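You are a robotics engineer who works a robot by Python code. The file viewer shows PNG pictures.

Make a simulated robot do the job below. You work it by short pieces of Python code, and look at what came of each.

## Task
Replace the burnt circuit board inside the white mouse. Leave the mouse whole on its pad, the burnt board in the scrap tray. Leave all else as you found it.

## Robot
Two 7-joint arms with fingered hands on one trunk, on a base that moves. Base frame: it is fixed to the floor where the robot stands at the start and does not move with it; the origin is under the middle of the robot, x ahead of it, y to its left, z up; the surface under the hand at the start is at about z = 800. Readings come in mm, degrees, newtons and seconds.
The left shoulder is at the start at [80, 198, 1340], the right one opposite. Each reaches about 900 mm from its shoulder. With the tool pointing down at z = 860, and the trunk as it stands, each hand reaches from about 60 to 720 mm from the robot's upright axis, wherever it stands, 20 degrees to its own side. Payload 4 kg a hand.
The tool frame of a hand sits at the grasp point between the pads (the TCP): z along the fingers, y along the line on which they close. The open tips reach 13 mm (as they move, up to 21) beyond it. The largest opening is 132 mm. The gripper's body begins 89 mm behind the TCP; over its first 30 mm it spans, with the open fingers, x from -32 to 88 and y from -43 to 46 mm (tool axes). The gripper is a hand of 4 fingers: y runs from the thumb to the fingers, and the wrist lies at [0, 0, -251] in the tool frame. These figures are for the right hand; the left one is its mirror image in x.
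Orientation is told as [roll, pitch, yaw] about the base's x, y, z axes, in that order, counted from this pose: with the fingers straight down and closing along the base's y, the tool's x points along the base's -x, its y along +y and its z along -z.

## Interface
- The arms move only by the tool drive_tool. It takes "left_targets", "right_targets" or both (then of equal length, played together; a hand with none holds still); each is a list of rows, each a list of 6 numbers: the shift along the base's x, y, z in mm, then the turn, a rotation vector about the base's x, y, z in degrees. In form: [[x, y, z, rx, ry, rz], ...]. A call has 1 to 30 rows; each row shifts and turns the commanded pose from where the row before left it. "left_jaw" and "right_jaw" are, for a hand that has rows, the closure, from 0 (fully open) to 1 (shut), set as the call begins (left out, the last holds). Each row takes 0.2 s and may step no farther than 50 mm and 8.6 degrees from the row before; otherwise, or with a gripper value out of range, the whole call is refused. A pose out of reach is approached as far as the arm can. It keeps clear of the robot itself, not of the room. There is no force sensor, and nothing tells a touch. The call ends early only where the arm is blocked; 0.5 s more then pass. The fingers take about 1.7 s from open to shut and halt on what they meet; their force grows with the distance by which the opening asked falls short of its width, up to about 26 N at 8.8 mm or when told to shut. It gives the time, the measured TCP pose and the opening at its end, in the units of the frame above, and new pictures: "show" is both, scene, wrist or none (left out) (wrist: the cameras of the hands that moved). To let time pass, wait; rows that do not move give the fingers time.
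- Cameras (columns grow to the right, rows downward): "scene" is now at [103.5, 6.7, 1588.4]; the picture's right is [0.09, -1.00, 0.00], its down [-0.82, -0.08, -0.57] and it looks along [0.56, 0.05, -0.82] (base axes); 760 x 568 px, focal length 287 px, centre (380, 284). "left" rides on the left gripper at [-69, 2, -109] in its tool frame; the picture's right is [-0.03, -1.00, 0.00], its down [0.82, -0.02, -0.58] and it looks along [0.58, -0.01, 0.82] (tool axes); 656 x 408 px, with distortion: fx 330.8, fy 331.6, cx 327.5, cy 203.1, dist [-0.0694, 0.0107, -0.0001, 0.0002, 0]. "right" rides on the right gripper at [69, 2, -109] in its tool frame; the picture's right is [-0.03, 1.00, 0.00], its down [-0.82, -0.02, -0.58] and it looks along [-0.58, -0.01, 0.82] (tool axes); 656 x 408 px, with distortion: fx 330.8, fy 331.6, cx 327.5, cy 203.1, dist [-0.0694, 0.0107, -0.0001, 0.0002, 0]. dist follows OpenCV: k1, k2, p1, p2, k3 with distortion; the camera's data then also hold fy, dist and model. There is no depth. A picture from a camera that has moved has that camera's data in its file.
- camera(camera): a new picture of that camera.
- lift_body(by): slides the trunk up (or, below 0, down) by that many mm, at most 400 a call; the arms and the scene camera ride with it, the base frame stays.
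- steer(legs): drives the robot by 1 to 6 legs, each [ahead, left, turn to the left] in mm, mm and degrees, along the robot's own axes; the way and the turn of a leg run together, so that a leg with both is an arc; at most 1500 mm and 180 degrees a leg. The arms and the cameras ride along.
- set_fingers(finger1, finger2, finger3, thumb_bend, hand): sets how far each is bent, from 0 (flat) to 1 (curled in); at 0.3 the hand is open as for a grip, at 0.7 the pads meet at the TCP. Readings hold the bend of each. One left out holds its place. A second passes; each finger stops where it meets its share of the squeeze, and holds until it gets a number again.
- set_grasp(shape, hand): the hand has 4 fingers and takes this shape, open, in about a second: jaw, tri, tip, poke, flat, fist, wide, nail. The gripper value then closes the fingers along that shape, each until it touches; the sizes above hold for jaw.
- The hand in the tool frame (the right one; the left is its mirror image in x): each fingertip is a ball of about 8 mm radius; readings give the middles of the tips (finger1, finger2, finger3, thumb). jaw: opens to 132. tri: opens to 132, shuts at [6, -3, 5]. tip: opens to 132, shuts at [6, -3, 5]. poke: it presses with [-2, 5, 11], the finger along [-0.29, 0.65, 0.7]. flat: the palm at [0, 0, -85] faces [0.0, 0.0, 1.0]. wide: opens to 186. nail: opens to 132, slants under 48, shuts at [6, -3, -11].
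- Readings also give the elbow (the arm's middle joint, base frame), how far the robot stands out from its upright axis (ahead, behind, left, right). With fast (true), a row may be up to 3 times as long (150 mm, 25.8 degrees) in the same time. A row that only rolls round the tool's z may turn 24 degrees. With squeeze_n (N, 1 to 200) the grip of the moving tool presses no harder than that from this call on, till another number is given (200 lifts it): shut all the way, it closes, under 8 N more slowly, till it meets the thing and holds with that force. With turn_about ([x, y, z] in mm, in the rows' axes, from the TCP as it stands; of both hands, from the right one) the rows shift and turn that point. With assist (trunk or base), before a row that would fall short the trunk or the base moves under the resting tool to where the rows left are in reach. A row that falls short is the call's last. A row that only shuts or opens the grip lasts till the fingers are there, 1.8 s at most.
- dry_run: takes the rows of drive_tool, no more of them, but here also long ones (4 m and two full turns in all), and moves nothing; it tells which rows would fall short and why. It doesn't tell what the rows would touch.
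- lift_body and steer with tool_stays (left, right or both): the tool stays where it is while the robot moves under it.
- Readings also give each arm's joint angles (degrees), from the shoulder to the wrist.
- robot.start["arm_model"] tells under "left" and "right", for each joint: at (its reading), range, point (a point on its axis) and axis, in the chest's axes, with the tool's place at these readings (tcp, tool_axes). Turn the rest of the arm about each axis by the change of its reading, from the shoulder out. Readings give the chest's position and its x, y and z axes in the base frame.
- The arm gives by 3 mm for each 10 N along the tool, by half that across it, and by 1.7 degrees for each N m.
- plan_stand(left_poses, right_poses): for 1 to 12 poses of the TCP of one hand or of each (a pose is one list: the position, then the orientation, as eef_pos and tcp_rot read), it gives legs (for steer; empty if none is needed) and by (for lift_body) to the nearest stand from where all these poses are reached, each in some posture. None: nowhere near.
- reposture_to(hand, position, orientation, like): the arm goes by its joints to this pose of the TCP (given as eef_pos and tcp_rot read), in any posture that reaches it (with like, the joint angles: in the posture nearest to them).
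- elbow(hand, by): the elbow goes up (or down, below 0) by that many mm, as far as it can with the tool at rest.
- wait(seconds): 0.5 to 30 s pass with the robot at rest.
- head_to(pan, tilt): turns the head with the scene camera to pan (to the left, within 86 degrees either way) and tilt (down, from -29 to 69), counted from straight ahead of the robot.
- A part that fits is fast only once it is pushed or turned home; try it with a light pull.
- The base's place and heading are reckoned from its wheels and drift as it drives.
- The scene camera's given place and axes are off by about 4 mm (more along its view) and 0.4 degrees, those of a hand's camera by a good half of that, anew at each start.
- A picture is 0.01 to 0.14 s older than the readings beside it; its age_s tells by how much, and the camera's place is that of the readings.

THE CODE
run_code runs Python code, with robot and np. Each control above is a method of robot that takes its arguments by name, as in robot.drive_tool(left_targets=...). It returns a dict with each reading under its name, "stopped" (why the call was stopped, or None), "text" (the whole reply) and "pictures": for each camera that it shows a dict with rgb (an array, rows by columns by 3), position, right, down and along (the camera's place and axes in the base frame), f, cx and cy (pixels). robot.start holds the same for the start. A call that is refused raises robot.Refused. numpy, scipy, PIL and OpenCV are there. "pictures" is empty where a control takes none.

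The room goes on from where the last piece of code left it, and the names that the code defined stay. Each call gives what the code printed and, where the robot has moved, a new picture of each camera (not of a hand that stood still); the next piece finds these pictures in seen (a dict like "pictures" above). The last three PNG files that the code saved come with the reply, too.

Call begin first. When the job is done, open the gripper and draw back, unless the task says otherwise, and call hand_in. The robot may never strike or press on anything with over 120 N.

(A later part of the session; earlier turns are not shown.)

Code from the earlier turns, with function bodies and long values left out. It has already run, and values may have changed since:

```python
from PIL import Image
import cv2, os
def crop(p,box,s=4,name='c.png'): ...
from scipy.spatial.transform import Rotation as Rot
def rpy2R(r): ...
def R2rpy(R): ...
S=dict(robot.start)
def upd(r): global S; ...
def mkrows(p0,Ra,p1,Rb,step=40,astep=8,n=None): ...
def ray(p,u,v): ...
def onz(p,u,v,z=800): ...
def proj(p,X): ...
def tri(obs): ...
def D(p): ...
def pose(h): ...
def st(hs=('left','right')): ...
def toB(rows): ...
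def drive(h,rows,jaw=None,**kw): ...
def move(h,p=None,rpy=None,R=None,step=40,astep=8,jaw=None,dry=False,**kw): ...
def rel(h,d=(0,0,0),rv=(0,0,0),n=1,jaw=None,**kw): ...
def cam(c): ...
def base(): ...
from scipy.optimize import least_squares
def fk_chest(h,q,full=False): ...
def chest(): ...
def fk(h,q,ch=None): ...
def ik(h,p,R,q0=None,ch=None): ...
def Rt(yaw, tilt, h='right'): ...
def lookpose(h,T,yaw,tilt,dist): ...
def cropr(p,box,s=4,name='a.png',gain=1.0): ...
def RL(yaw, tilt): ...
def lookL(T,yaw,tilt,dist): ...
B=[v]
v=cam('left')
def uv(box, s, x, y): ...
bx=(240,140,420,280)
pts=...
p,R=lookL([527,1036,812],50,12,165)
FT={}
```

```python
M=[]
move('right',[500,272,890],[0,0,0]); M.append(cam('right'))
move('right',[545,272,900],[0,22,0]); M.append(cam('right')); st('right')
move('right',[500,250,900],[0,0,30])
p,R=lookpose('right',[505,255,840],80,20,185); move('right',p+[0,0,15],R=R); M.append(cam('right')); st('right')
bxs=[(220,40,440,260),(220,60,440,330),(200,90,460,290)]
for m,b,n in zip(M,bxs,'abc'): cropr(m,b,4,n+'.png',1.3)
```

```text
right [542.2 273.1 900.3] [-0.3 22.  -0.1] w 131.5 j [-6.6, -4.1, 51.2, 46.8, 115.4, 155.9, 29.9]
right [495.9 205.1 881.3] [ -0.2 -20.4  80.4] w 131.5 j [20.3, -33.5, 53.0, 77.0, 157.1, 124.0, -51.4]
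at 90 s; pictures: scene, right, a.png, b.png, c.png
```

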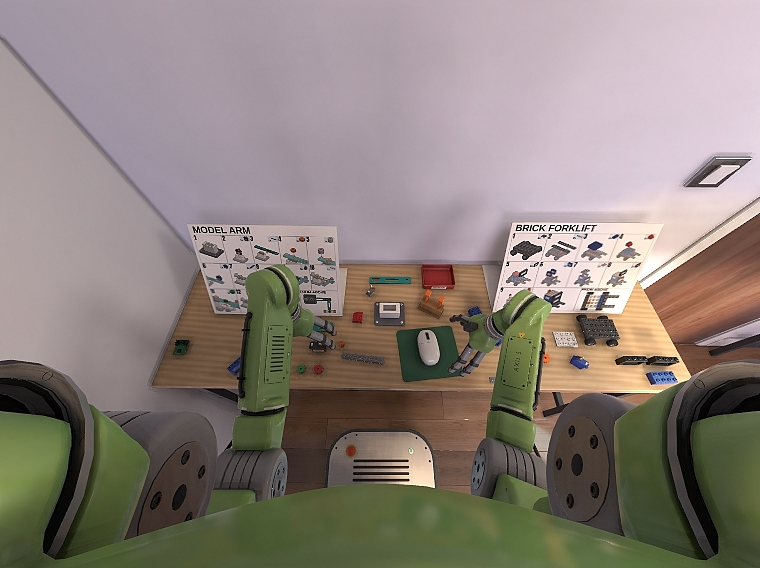

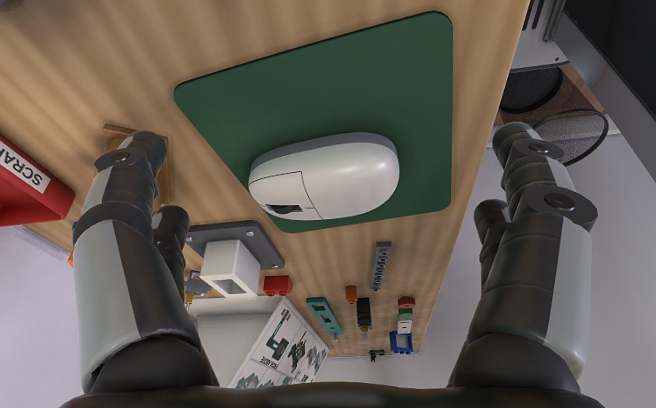

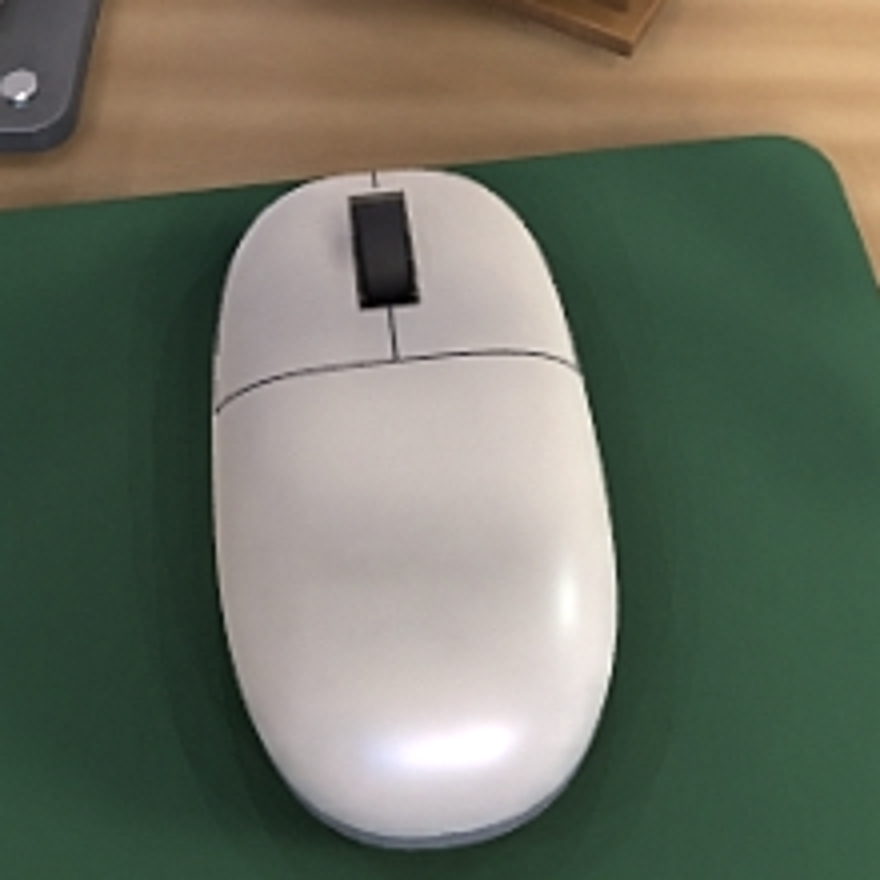

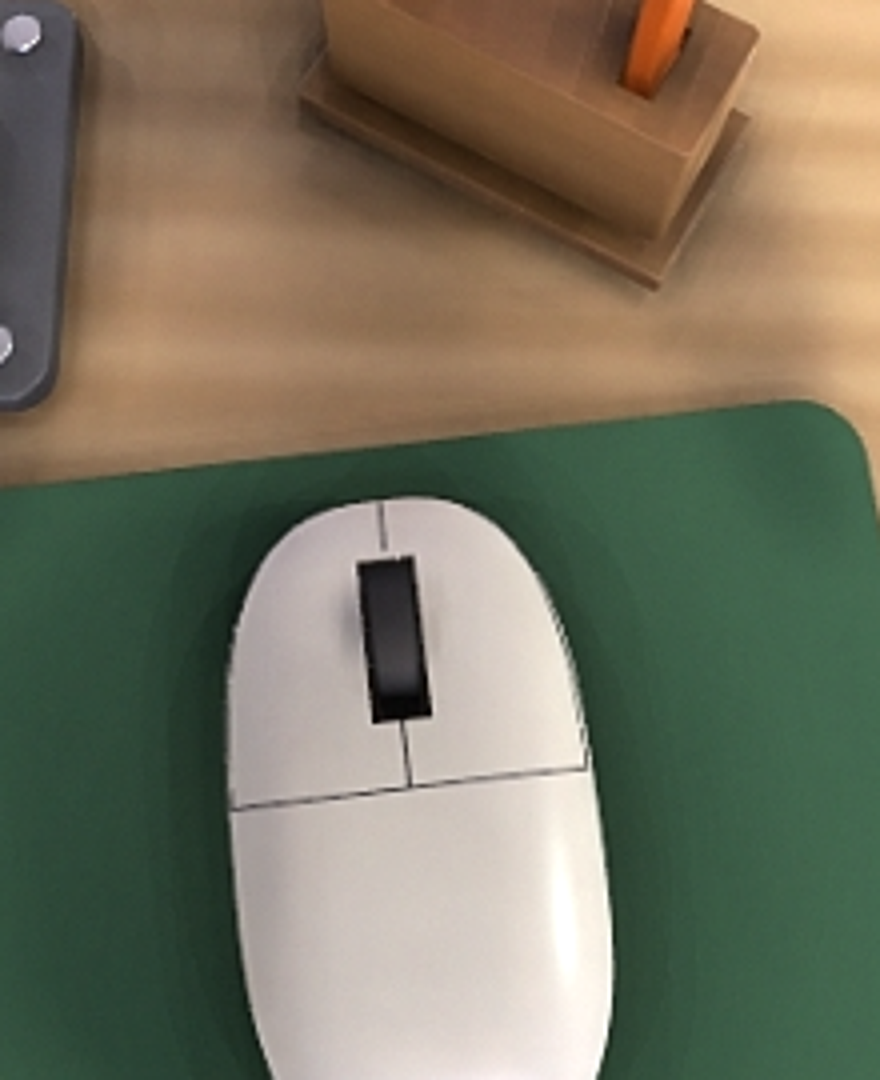

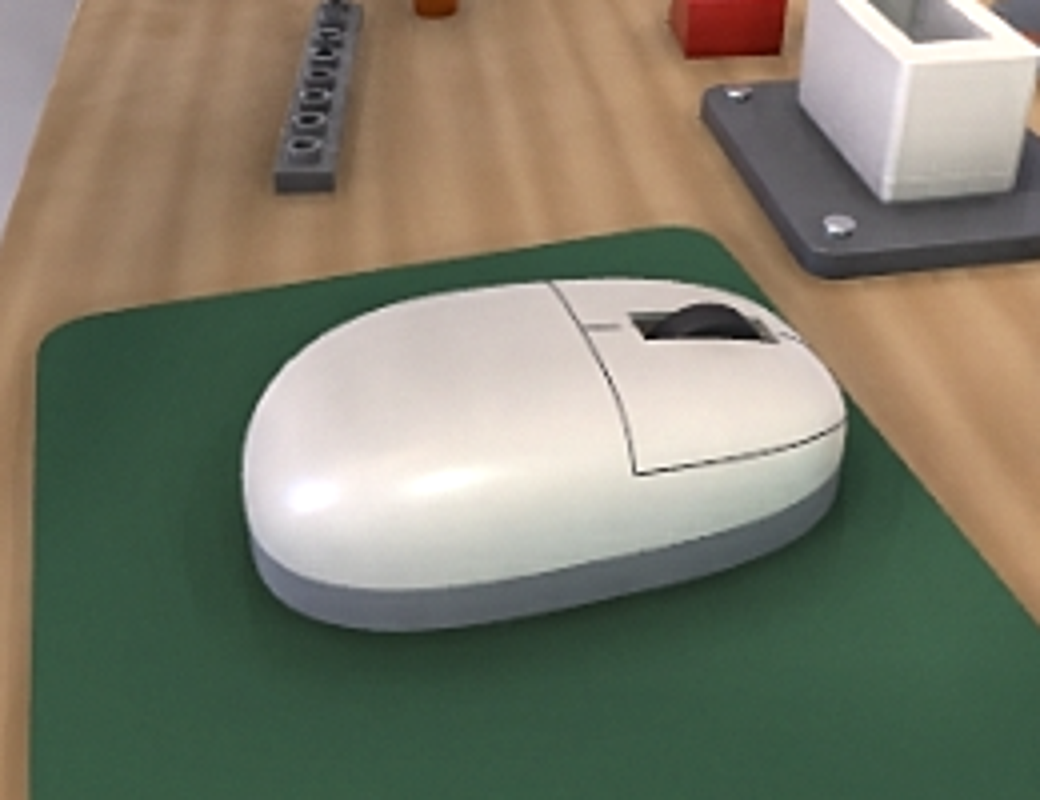

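```python
pts={'T':((396,358),(410,787),(584,328)),'slotRR':((419,302),(431,715),(645,339)),'slotRL':((360,308),(373,723),(630,313)),'slotFR':((403,191),(414,556),(778,342)),'slotFL':((349,196),(357,562),None),'seamR':(None,(586,768),(636,473))}
for k,o in pts.items(): print(k,tri([(M[i],*uv(bxs[i],4,*a)) for i,a in enumerate(o) if a]))
def ortho(p,c,z,half=(70,50),s=8,yaw=0,gain=1.3,grid=10):
    # top view on the plane z: up = +x (turned by yaw), left = +y
    hx,hy=half; H,W=int(2*hx*s),int(2*hy*s)
    jj,ii=np.meshgrid(np.arange(W),np.arange(H))
    a=hx-(ii+0.5)/s; b=hy-(jj+0.5)/s; cy,sy=np.cos(np.radians(yaw)),np.sin(np.radians(yaw))
    X=np.stack([c[0]+cy*a-sy*b,c[1]+sy*a+cy*b,np.full(a.shape,float(z))],-1).reshape(-1,3)
    U=proj(p,X).reshape(H,W,2).astype(np.float32)
    im=cv2.remap(p['rgb'],U[...,0],U[...,1],cv2.INTER_CUBIC)
    im=np.clip(im*gain,0,255).astype(np.uint8)
    if grid:
        ov=im.copy()
        for k in range(-int(hx//grid),int(hx//grid)+1):
            y=int((hx-k*grid)*s); cv2.line(ov,(0,y),(W,y),(255,255,0) if k else (255,0,0),1); cv2.putText(im,str(k*grid),(2,y-2),0,0.4,(255,255,0)); cv2.putText(ov,str(k*grid),(2,y-2),0,0.4,(255,255,0))
        for k in range(-int(hy//grid),int(hy//grid)+1):
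            x=int((hy-k*grid)*s); cv2.line(ov,(x,0),(x,H),(255,255,0) if k else (255,0,0),1); cv2.putText(im,str(k*grid),(x+2,12),0,0.4,(255,255,0)); cv2.putText(ov,str(k*grid),(x+2,12),0,0.4,(255,255,0))
        im=cv2.addWeighted(im,0.6,ov,0.4,0)
    return im
def sv(ims,name='a.png'): Image.fromarray(np.hstack(ims) if isinstance(ims,list) else ims).save(name)
sv([ortho(m,(512,275),813,s=5,yaw=5) for m in M])
```

```text
T (array([522.1, 277.9, 840.3]), [[-0.4, -3.6], [0.5, -2.8], [-4.9, 1.7]])
slotRR (array([531.8, 274.7, 839. ]), [[-0.2, -3.5], [0.4, -3.2], [-5.2, 1.9]])
slotRL (array([531.1, 283. , 838.8]), [[-0.4, -3.5], [0.5, -2.7], [-4.6, 1.8]])
slotFR (array([555.7, 276.9, 833.7]), [[-0.1, -2.8], [0.6, -2.9], [-4.6, 1.9]])
slotFL (array([556.5, 285.1, 834.5]), [[-0.3, 0.0], [0.3, -0.0]])
seamR (array([523.7, 252.3, 828.9]), [[0.8, -4.1], [-3.9, 0.1]])
at 90 s; pictures: a.png
```

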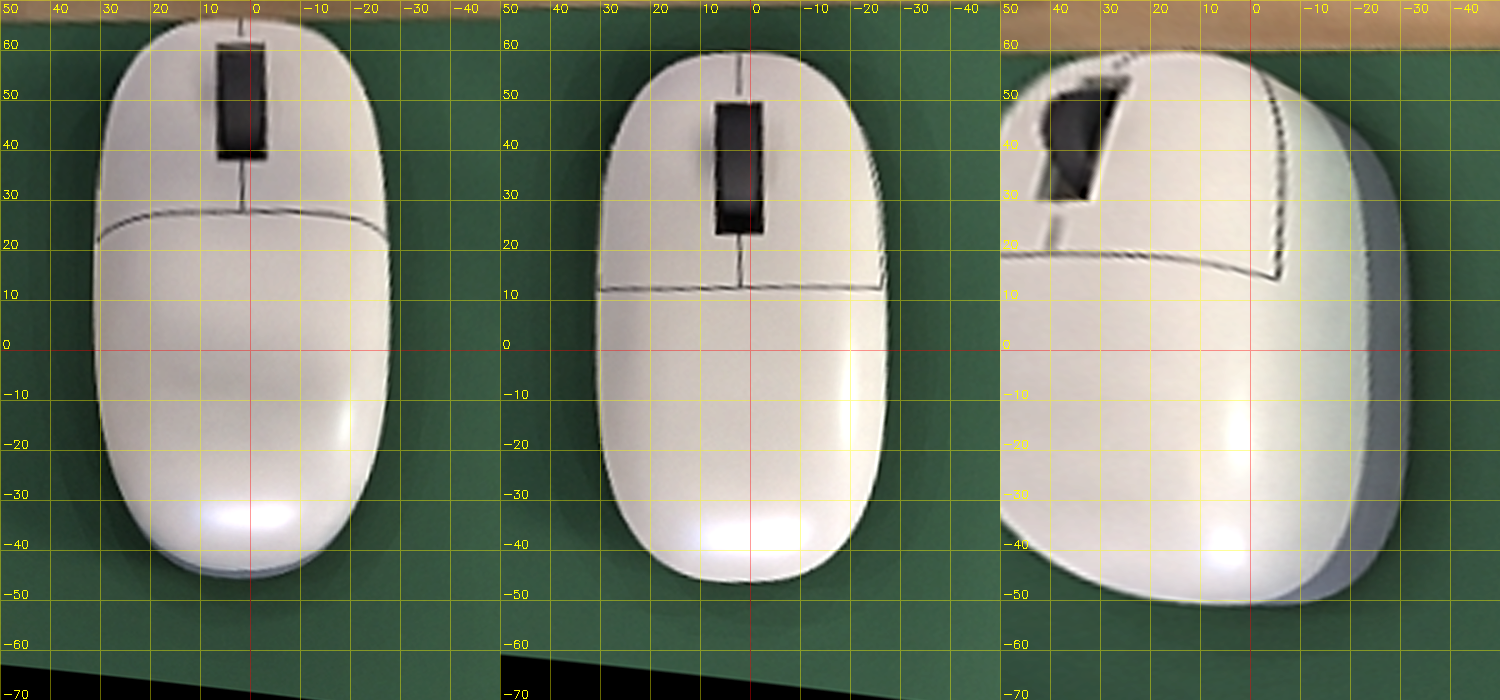

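```python
def snap(h,w=0.5):
    if w: upd(robot.wait(seconds=w))
    v=cam(h); p,R=pose(h); v['tp']=p; v['tR']=R; v['h']=h; v['tips']=np.array(S[h+'_fingertips']); return v
CR=[]
for yaw,tilt,dist,T in [(80,20,200,(520,265,850)),(60,0,200,(530,265,850)),(90,-15,200,(525,270,850)),(120,0,220,(520,265,850)),(30,-15,200,(525,275,850)),(30,15,220,(530,275,850)),(0,0,200,(530,275,850)),(0,-22,200,(525,275,850)),(0,18,220,(525,275,850)),(-35,0,210,(525,275,850)),(-60,-10,210,(525,275,850)),(-60,10,230,(525,275,850))]:
    p,R=lookpose('right',T,yaw,tilt,dist)
    q,e=ik('right',p,R)
    if e>0.5 or p[2]<885: print('skip',yaw,tilt,p,e); continue
    move('right',p,R=R); CR.append(snap('right')); st('right')
sv(np.vstack([np.hstack([cv2.resize(v['rgb'],(437,272)) for v in (CR+CR)[i:i+3]]) for i in range(0,12,3)]))
```

```text
right [509.2 202.  885.7] [ -0.  -19.7  79.8] w 131.5 j [19.4, -31.1, 53.1, 75.4, 156.2, 124.7, -50.3]
right [507.8 225.7 903.8] [-0.2  0.  59.7] w 131.5 j [-0.2, -33.5, 55.9, 80.4, 133.8, 128.6, -16.1]
right [523.  237.1 916.5] [ 0.5 14.9 90.3] w 131.5 j [-13.5, -31.5, 63.3, 69.0, 117.1, 131.4, -38.4]
right [550.  214.8 920.3] [ -0.1   0.  120.2] w 131.5 j [1.5, -29.4, 66.4, 64.7, 134.9, 127.1, -77.2]
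right [499.5 259.3 917.6] [-0.2 15.  29.7] w 131.5 j [-10.9, -24.4, 59.9, 65.2, 109.8, 153.2, 4.5]
right [462.8 237.7 901.7] [ -0.2 -15.   30. ] w 131.5 j [5.3, -41.9, 36.2, 110.2, 151.7, 112.7, 18.6]
right [483.5 275.5 906.9] [ 0.  -0.1  0.2] w 131.5 j [-10.0, -29.7, 42.9, 94.9, 127.6, 137.9, 46.9]
right [502.1 274.1 918.7] [ 0.2 22.1 -0.2] w 131.5 j [-6.9, -16.6, 61.0, 51.8, 109.0, 163.7, 23.5]
right [447.2 273.6 899.1] [  0.2 -18.   -0.3] w 131.5 j [-15.9, -42.8, 26.5, 117.2, 144.2, 100.5, 74.5]
right [482.5 308.  912.2] [ -0.4  -0.1 -34.8] w 131.5 j [-16.5, -25.1, 37.0, 97.9, 124.1, 142.1, 85.2]
right [503.9 309.4 922.1] [  0.1  10.2 -59.8] w 131.5 j [-8.0, -17.7, 35.5, 93.0, 126.9, 151.9, 97.9]
right [486.  341.6 917. ] [  0.3 -10.  -60.2] w 131.5 j [-30.1, -20.0, 31.1, 100.3, 112.8, 143.3, 119.5]
at 114 s; pictures: scene, right, a.png
```

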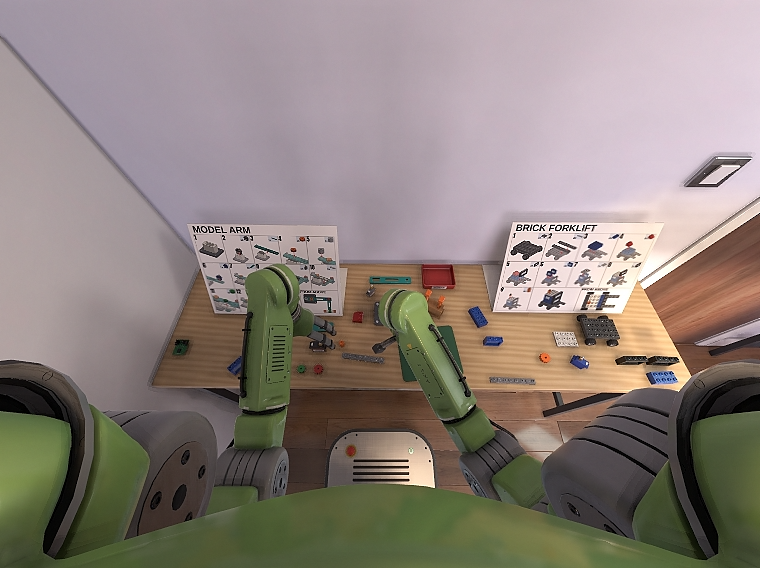

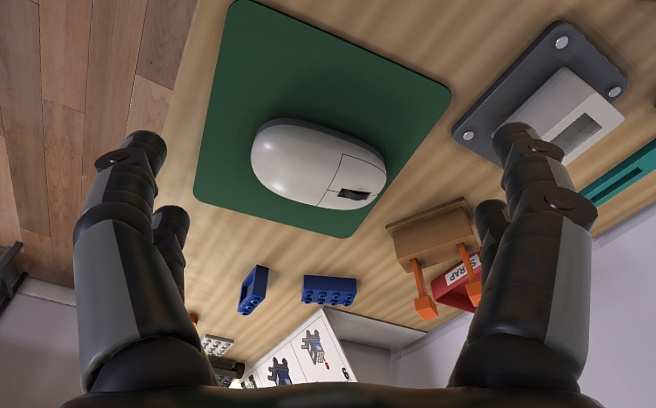

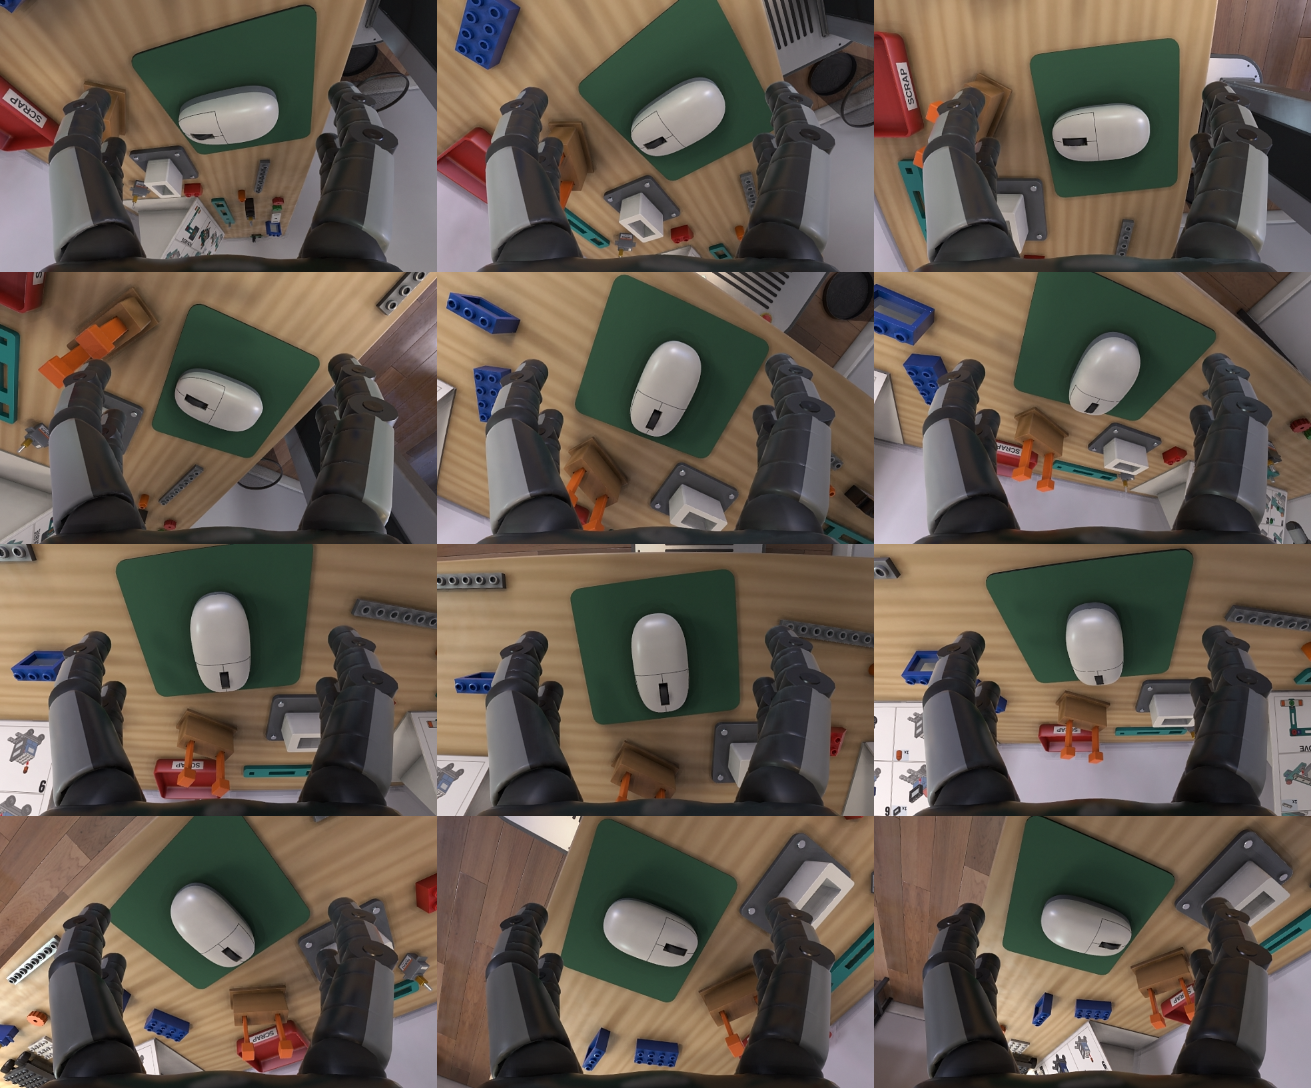

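```python
from scipy.ndimage import map_coordinates, gaussian_filter
CAL={'right':np.zeros(6),'left':np.zeros(6)}
def corr(v,c=None):
    # c: shift (camera axes right,down,along; mm) and turn (deg) of the camera
    if c is None: c=CAL[v['h']]
    raw=v.get('raw',v)
    A=np.stack([raw['right'],raw['down'],raw['along']],1)
    U,_,Wt=np.linalg.svd(A); A=U@Wt
    q=dict(v); q['raw']=raw; q['position']=raw['position']+A@c[:3]
    A2=A@Rot.from_rotvec(c[3:],degrees=True).as_matrix()
    q['right'],q['down'],q['along']=A2.T
    return q
def rays(p,U):
    K=np.array([[p['f'],0,p['cx']],[0,p['fy'],p['cy']],[0,0,1]])
    xy=cv2.undistortPoints(np.array(U,float).reshape(-1,1,2),K,np.array(p['dist'],float))[:,0]
    return xy[:,:1]*p['right']+xy[:,1:]*p['down']+p['along']
def onzs(p,U,z):
    d=rays(p,U); return p['position']+d*((z-p['position'][2])/d[:,2])[:,None]
def padpts(v):
    im=v['rgb'].astype(float); g=(im[...,1]-im[...,0])/(im.sum(2)/3+20)
    m=(gaussian_filter(g,0.7)>0.12)&(im[...,1]>im[...,2]*1.08)
    n,lab,stt,_=cv2.connectedComponentsWithStats(m.astype(np.uint8)); k=1+np.argmax(stt[1:,4])
    cs,_=cv2.findContours((lab==k).astype(np.uint8),cv2.RETR_EXTERNAL,cv2.CHAIN_APPROX_NONE)
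    c=max(cs,key=len)[:,0].astype(float); out=[]
    G=im[...,1]-im[...,0]
    for i in range(0,len(c),4):
        t=c[(i+4)%len(c)]-c[i-4]; t/=np.linalg.norm(t)+1e-9; nrm=np.array([-t[1],t[0]])
        s=np.arange(-4,4.01,0.25); X=c[i]+s[:,None]*nrm
        if X.min()<1 or X[:,0].max()>654 or X[:,1].max()>406: continue
        col=np.stack([map_coordinates(im[...,k],X[:,::-1].T,order=1) for k in range(3)],1)
        if col[0,1]-col[0,0]<col[-1,1]-col[-1,0]: col=col[::-1]; X=X[::-1]
        if not (col[-1,0]>col[-1,2]*1.25 and col[-1,0]>70): continue
        L=col.sum(1)
        if L.min()<0.8*L[0]: continue   # dark side of the pad is seen: skip
        h=(L[0]+L[-1])/2; j=np.argmax(L>h)
        if j<1: continue
        out.append(X[j-1]+(X[j]-X[j-1])*(h-L[j-1])/(L[j]-L[j-1]))
    return np.array(out)
def sdf(X,g):
    c,s=np.cos(np.radians(g[2])),np.sin(np.radians(g[2])); d=X[:,:2]-g[:2]
    a=np.abs(np.c_[c*d[:,0]+s*d[:,1],-s*d[:,0]+c*d[:,1]])-(g[3:5]-g[5])
    return np.linalg.norm(np.maximum(a,0),axis=1)+np.minimum(a.max(1),0)-g[5]
def calib(VS,g0,fixg=False):
    E=[padpts(v) for v in VS]
    def f(x,per=False):
        g=g0 if fixg else x[6:]
        r=[sdf(onzs(corr(v,x[:6]),e,g[6]),g) for v,e in zip(VS,E)]
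        return r if per else np.r_[np.concatenate(r),x[:3]/2,x[3:6]/0.25]
    s=least_squares(f,np.r_[np.zeros(6),g0],loss='soft_l1',f_scale=0.5)
    print(np.round(s.x,2).tolist()); print([(len(r),round(float(np.median(np.abs(r))),2)) for r in f(s.x,True)])
    return s.x
x=calib(CR,np.array([512,275,5,80,90,10,803.]))
```

```text
[-0.5, -1.98, 1.87, -0.07, 0.01, -0.22, 504.22, 275.13, 5.65, 76.49, 86.07, 11.87, 803.49]
[(117, 0.47), (114, 0.28), (193, 0.52), (108, 0.3), (195, 0.12), (104, 0.2), (148, 0.66), (210, 0.6), (113, 0.44), (117, 1.37), (158, 0.35), (115, 0.25)]
at 114 s; pictures: none, as the robot has not moved
```

```python
CAL['right']=x[:6].copy(); PAD=x[6:].copy()
sv([ortho(corr(CR[i]),(515,277),840.5,half=(60,36),s=5,yaw=5) for i in (2,6,7,10)],'a.png')
sv([ortho(corr(CR[i]),(515,277),813,half=(60,40),s=4.5,yaw=5) for i in (0,2,8,11)],'b.png')
def drawtips(v,s=2):
    im=cv2.resize(v['rgb'],None,fx=s,fy=s,interpolation=cv2.INTER_CUBIC); q=corr(v)
    for t in v['tips']:
        X=v['tp']+v['tR']@t; d=X-q['position']; n=d/np.linalg.norm(d); a=np.cross(n,[0,0,1]); a/=np.linalg.norm(a); b=np.cross(n,a)
        th=np.linspace(0,2*np.pi,40)[:,None]; U=(proj(q,X+8*(np.cos(th)*a+np.sin(th)*b))+0.5)*s-0.5
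        cv2.polylines(im,[np.round(U*16).astype(np.int32)],True,(255,255,0),1,cv2.LINE_AA,4)
    return im
sv(drawtips(CR[6],3)[300:800,250:1750],'c.png')
```

```text
at 114 s; pictures: a.png, b.png, c.png
```

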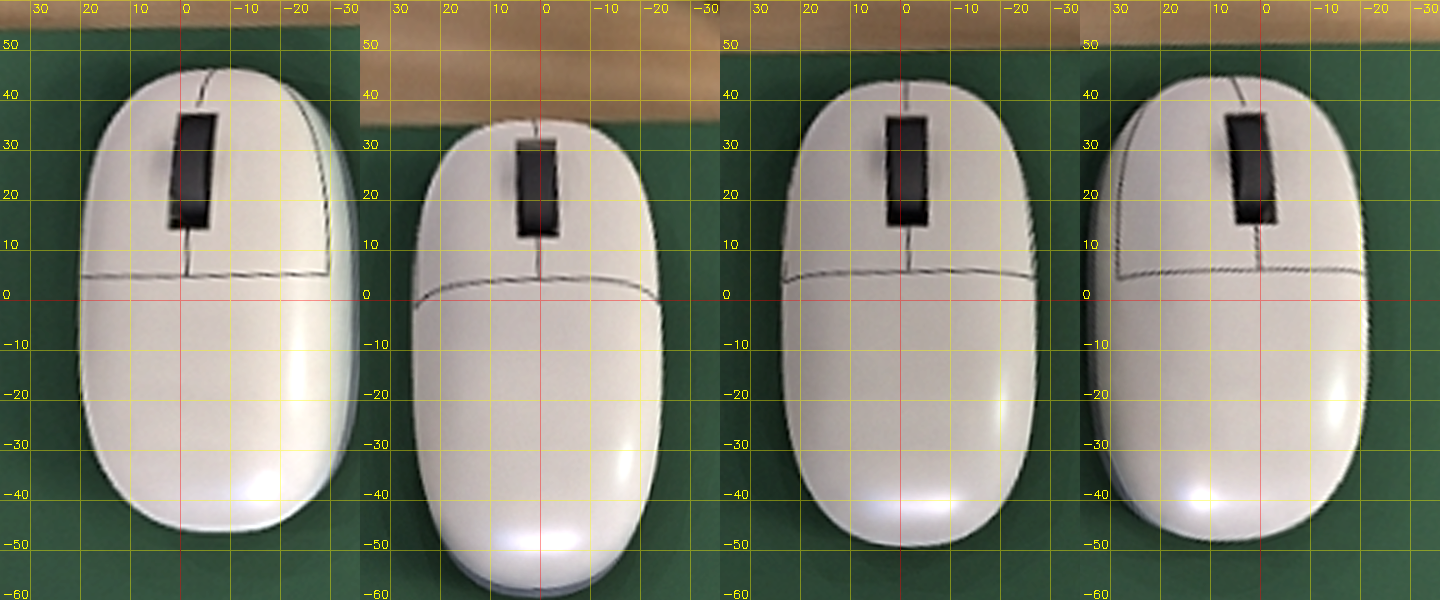

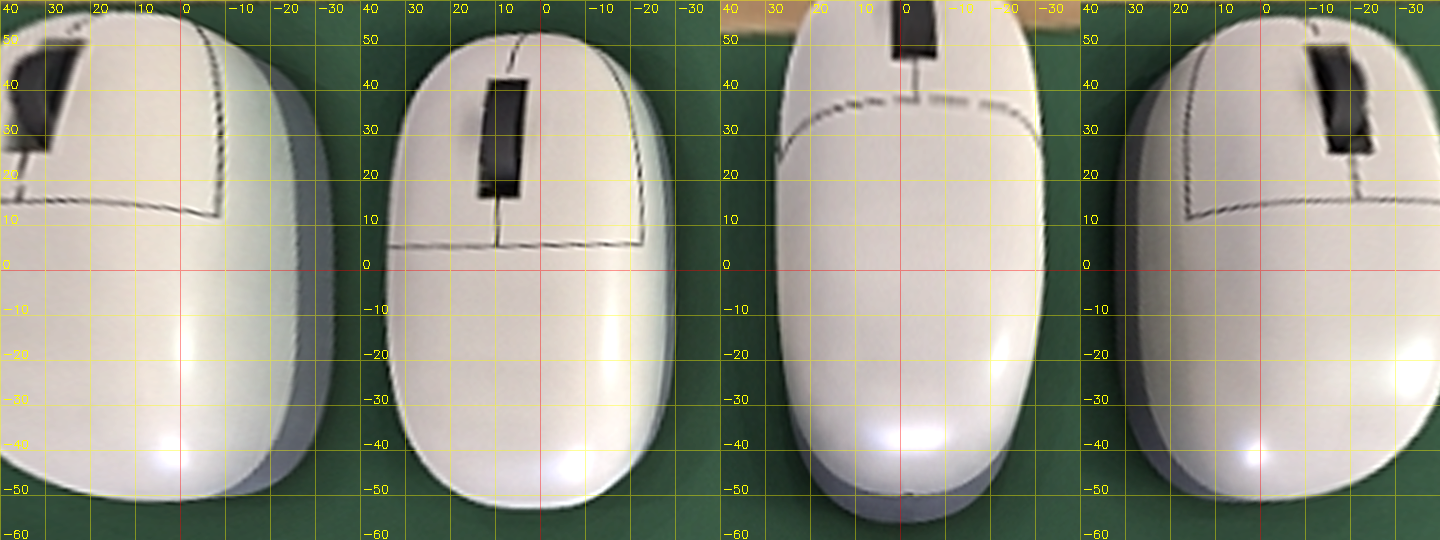

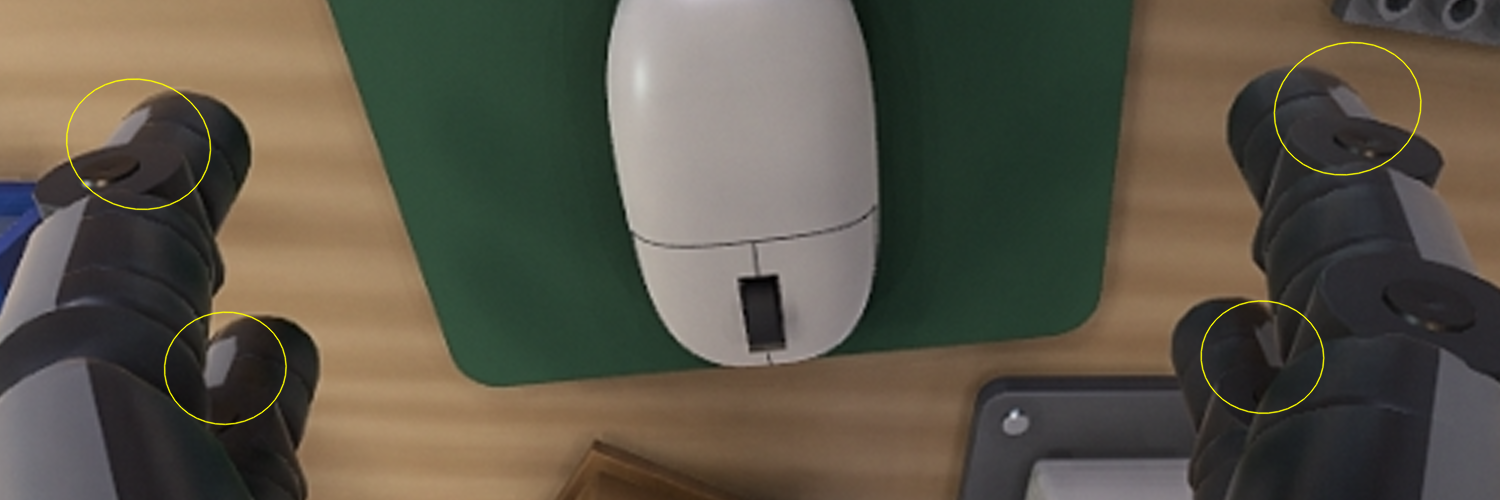

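```python
move('right',[480,280,940],[0,0,0]); move('right',[470,60,950],[0,0,0])
move('left',[490,450,940],R=RL(-20,0))
CL=[]
for yaw,tilt,dist,T in [(-40,10,220,(520,280,850)),(-30,-15,210,(520,280,850)),(0,0,210,(525,275,850)),(0,-20,210,(520,275,850)),(20,10,220,(520,275,850)),(-55,0,210,(515,280,850)),(-85,-15,215,(510,280,850)),(-110,0,225,(510,280,850)),(-85,18,230,(510,280,850))]:
    p,R=lookL(T,yaw,tilt,dist)
    q,e=ik('left',p,R)
    if e>0.5 or p[2]<885: print('skip',yaw,tilt,p,e); continue
    move('left',p,R=R); CL.append(snap('left')); st('left')
x=calib(CL,PAD); x2=calib(CL,PAD,True)
```

```text
left [466.3 327.1 910.9] [  0.1   9.7 140.2] w 131.8 j [-48.1, -14.5, 36.2, 86.5, 136.4, 122.2, 56.3]
left [488.9 297.7 925.5] [  0.3 -14.7 149.6] w 131.8 j [-45.5, 12.6, 36.8, 49.5, 123.7, 148.8, 46.0]
left [470.7 275.  912. ] [  -0.4   -0.2 -180. ] w 131.8 j [-51.4, 5.5, 27.4, 73.2, 129.4, 135.3, 91.3]
left [492.9 274.4 927.7] [   0.2  -20.  -179.7] w 131.8 j [-41.9, 20.7, 25.2, 52.7, 134.5, 148.0, 76.5]
left [454.6 250.2 911. ] [   0.   10. -160.] w 131.8 j [-60.5, 7.4, 22.5, 76.2, 121.9, 131.4, 120.5]
left [484.4 323.9 913.3] [ -0.1   0.1 125.1] w 131.8 j [-45.8, -4.1, 36.3, 74.2, 129.6, 134.9, 30.9]
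left [506.5 315.9 928. ] [  0.2 -15.2  95.1] w 131.8 j [-49.3, 8.1, 42.7, 47.4, 114.7, 142.9, -3.6]
left [530.9 338.  925.6] [-0.2  0.1 69.8] w 131.8 j [-40.1, -2.5, 43.3, 63.8, 132.1, 131.4, -27.6]
left [503.  364.3 905.3] [ 0.2 18.2 95.1] w 131.8 j [-30.5, -16.3, 35.8, 87.1, 155.2, 117.4, -0.6]
[1.07, 2.69, 7.22, 0.24, -0.04, 0.46, 503.42, 276.32, 5.03, 77.81, 87.58, 12.35, 802.01]
[(107, 0.65), (167, 0.37), (204, 0.62), (208, 0.28), (120, 0.27), (126, 0.67), (200, 0.28), (125, 0.11), (104, 0.49)]
[-1.38, 2.88, 10.63, 0.09, 0.5, -0.1, 504.22, 275.13, 5.65, 76.49, 86.07, 11.87, 803.49]
[(107, 0.81), (167, 0.76), (204, 0.25), (208, 0.64), (120, 0.89), (126, 0.31), (200, 0.78), (125, 0.87), (104, 0.69)]
at 137 s; pictures: scene, right, left
```

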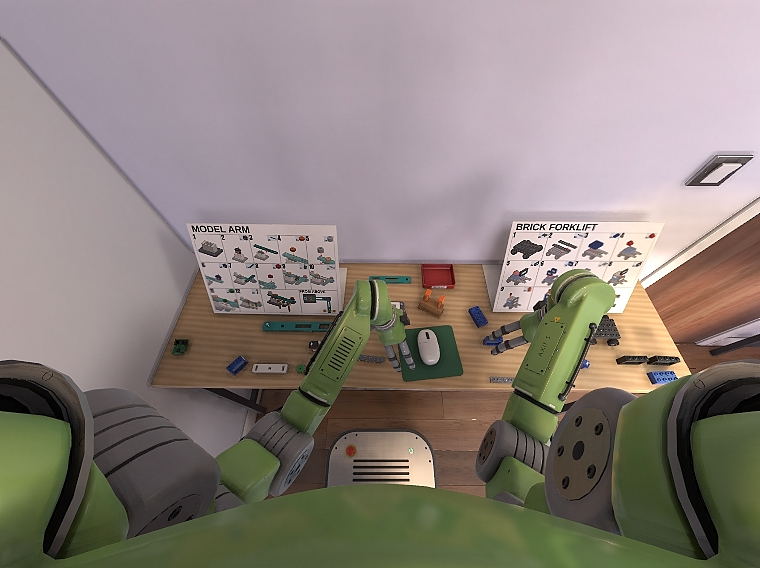

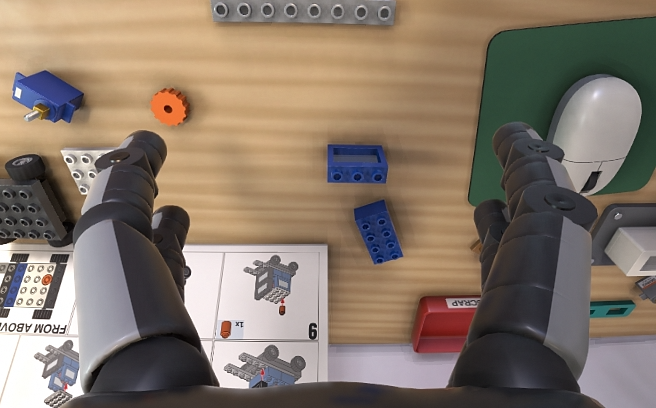

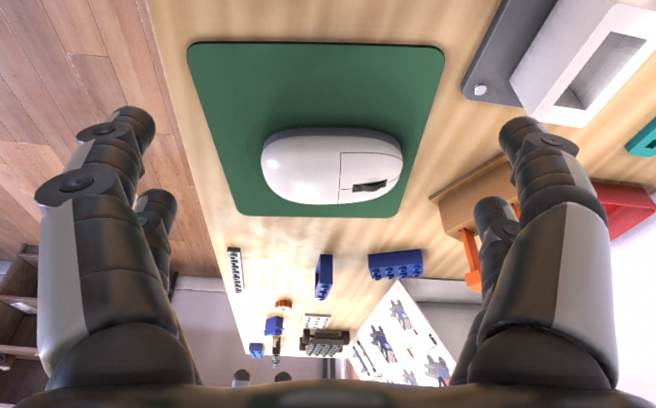

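```python
def corr(v,c=None):
    if c is None: c=CAL[v['h']]
    raw=v.get('raw',v)
    A=np.stack([raw['right'],raw['down'],raw['along']],1)
    U,_,Wt=np.linalg.svd(A); A=U@Wt
    q=dict(v); q['raw']=raw; q['position']=raw['position']+A@c[:3]
    A2=A@Rot.from_rotvec(c[3:6],degrees=True).as_matrix()
    q['right'],q['down'],q['along']=A2.T
    if len(c)>6: q['f']=raw['f']*(1+c[6]/100); q['fy']=raw['fy']*(1+c[6]/100)
    return q
ER=[padpts(v) for v in CR]; EL=[padpts(v) for v in CL]
def joint(fsig):
    def f(x,per=False):
        g=x[14:]
        r=[sdf(onzs(corr(v,x[:7]),e,g[6]),g) for v,e in zip(CR,ER)]+[sdf(onzs(corr(v,x[7:14]),e,g[6]),g) for v,e in zip(CL,EL)]
        return r if per else np.r_[np.concatenate(r),x[6]/fsig,x[13]/fsig]
    s=least_squares(f,np.r_[np.zeros(14),PAD],loss='soft_l1',f_scale=0.5)
    print(s.cost,np.round(s.x[:7],2).tolist(),np.round(s.x[7:14],2).tolist(),np.round(s.x[14:],2).tolist()); print([round(float(np.median(np.abs(r))),2) for r in f(s.x,True)])
    return s.x
xa=joint(1e-4); xb=joint(100)
CAL['left']=np.zeros(7);CAL['right']=np.zeros(7)
a=drawtips(CL[2],3)[250:750,250:1750]; b=drawtips(CR[6],3)[300:800,250:1750]; sv(np.vstack([a,b]))
for v in (CL[2],CR[6]): print(v['tR'].T@(v['position']-v['tp']))
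```

```text
393.748243051293 [0.08, -1.69, -7.3, 0.0, -0.14, 0.12, -0.0] [-0.06, 2.78, 1.03, 0.12, 0.16, 0.27, -0.0] [503.17, 275.69, 5.27, 79.91, 89.93, 12.58, 801.44]
[0.52, 0.3, 0.4, 0.62, 0.14, 0.22, 0.76, 0.77, 0.57, 1.13, 0.47, 0.51, 0.91, 0.48, 0.51, 0.34, 0.54, 0.45, 0.37, 0.26, 0.38]
366.970103177257 [0.47, -1.03, -3.39, 0.18, -0.22, 0.1, -1.79] [-0.27, 3.24, 9.25, 0.28, 0.2, 0.29, -3.49] [503.11, 275.7, 5.28, 80.13, 90.21, 12.6, 801.15]
[0.58, 0.25, 0.4, 0.54, 0.14, 0.25, 0.83, 0.76, 0.49, 0.85, 0.47, 0.55, 0.5, 0.37, 0.39, 0.26, 0.67, 0.7, 0.33, 0.23, 0.22]
[ -69.7    1.9 -111. ]
[  68.4    0.9 -107.3]
at 137 s; pictures: a.png
```

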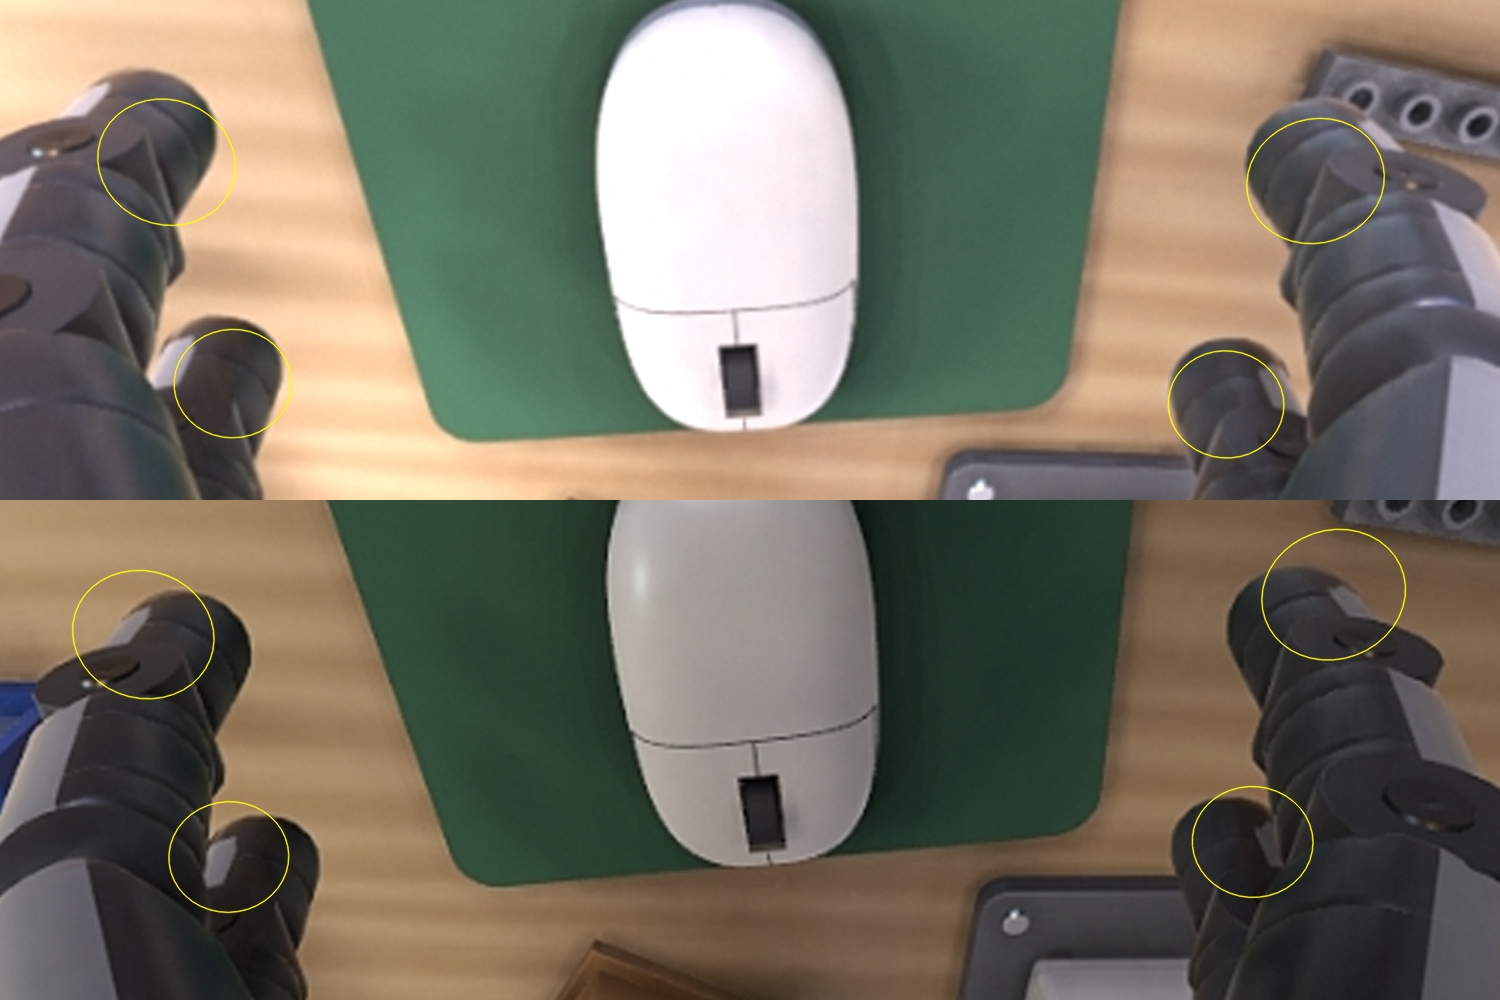

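```python
CAL['right']=xa[:6].copy(); CAL['left']=xa[7:13].copy(); PAD=xa[14:].copy()
for VS in (CR,CL):
    A=np.array([v['tR'].T@(v['position']-v['tp']) for v in VS]); print(A.mean(0),np.round(A.std(0),2).tolist())
    Rs=Rot.from_matrix([v['tR'].T@np.stack([v['right'],v['down'],v['along']],1) for v in VS]); print(np.round((Rs*Rs.mean().inv()).as_rotvec(degrees=True).std(0),2).tolist())
a=drawtips(CL[2],3)[250:750,250:1750]; b=drawtips(CR[6],3)[300:800,250:1750]; sv(np.vstack([a,b]),'c.png')
sv([ortho(corr(v),(515,277),840,half=(60,36),s=4,yaw=5.3) for v in (CR[2],CR[6],CR[7],CL[2],CL[6])],'a.png')
sv([ortho(corr(v),(515,277),812,half=(60,40),s=4.5,yaw=5.3) for v in (CR[0],CR[2],CR[8],CL[8])],'b.png')
for i in range(3):
    r=upd(robot.wait(seconds=0.5)); print(S['right_eef_pos'],S['right_tcp_rot'],S['right_fingertips'][0],robot.camera(camera='right')['pictures']['right']['position'])
```

```text
[  68.9    1.3 -108.5] [0.9, 0.93, 0.53]
[0.07, 0.12, 0.08]
[ -69.     2.5 -109.9] [0.74, 0.5, 0.96]
[0.08, 0.06, 0.06]
[455.7, -134.4, 951.2] [-0.2, 0.2, -24.0] [19.0, 74.4, 6.3] [ 393.4 -104.3 1059.4]
[455.4, -134.2, 951.4] [-0.2, 0.2, -24.0] [19.0, 74.4, 6.3] [ 393.1 -104.  1059.5]
[455.4, -134.3, 951.4] [-0.2, 0.2, -24.0] [19.0, 74.4, 6.3] [ 393.1 -104.1 1059.5]
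at 139 s; pictures: scene, c.png, a.png, b.png
```

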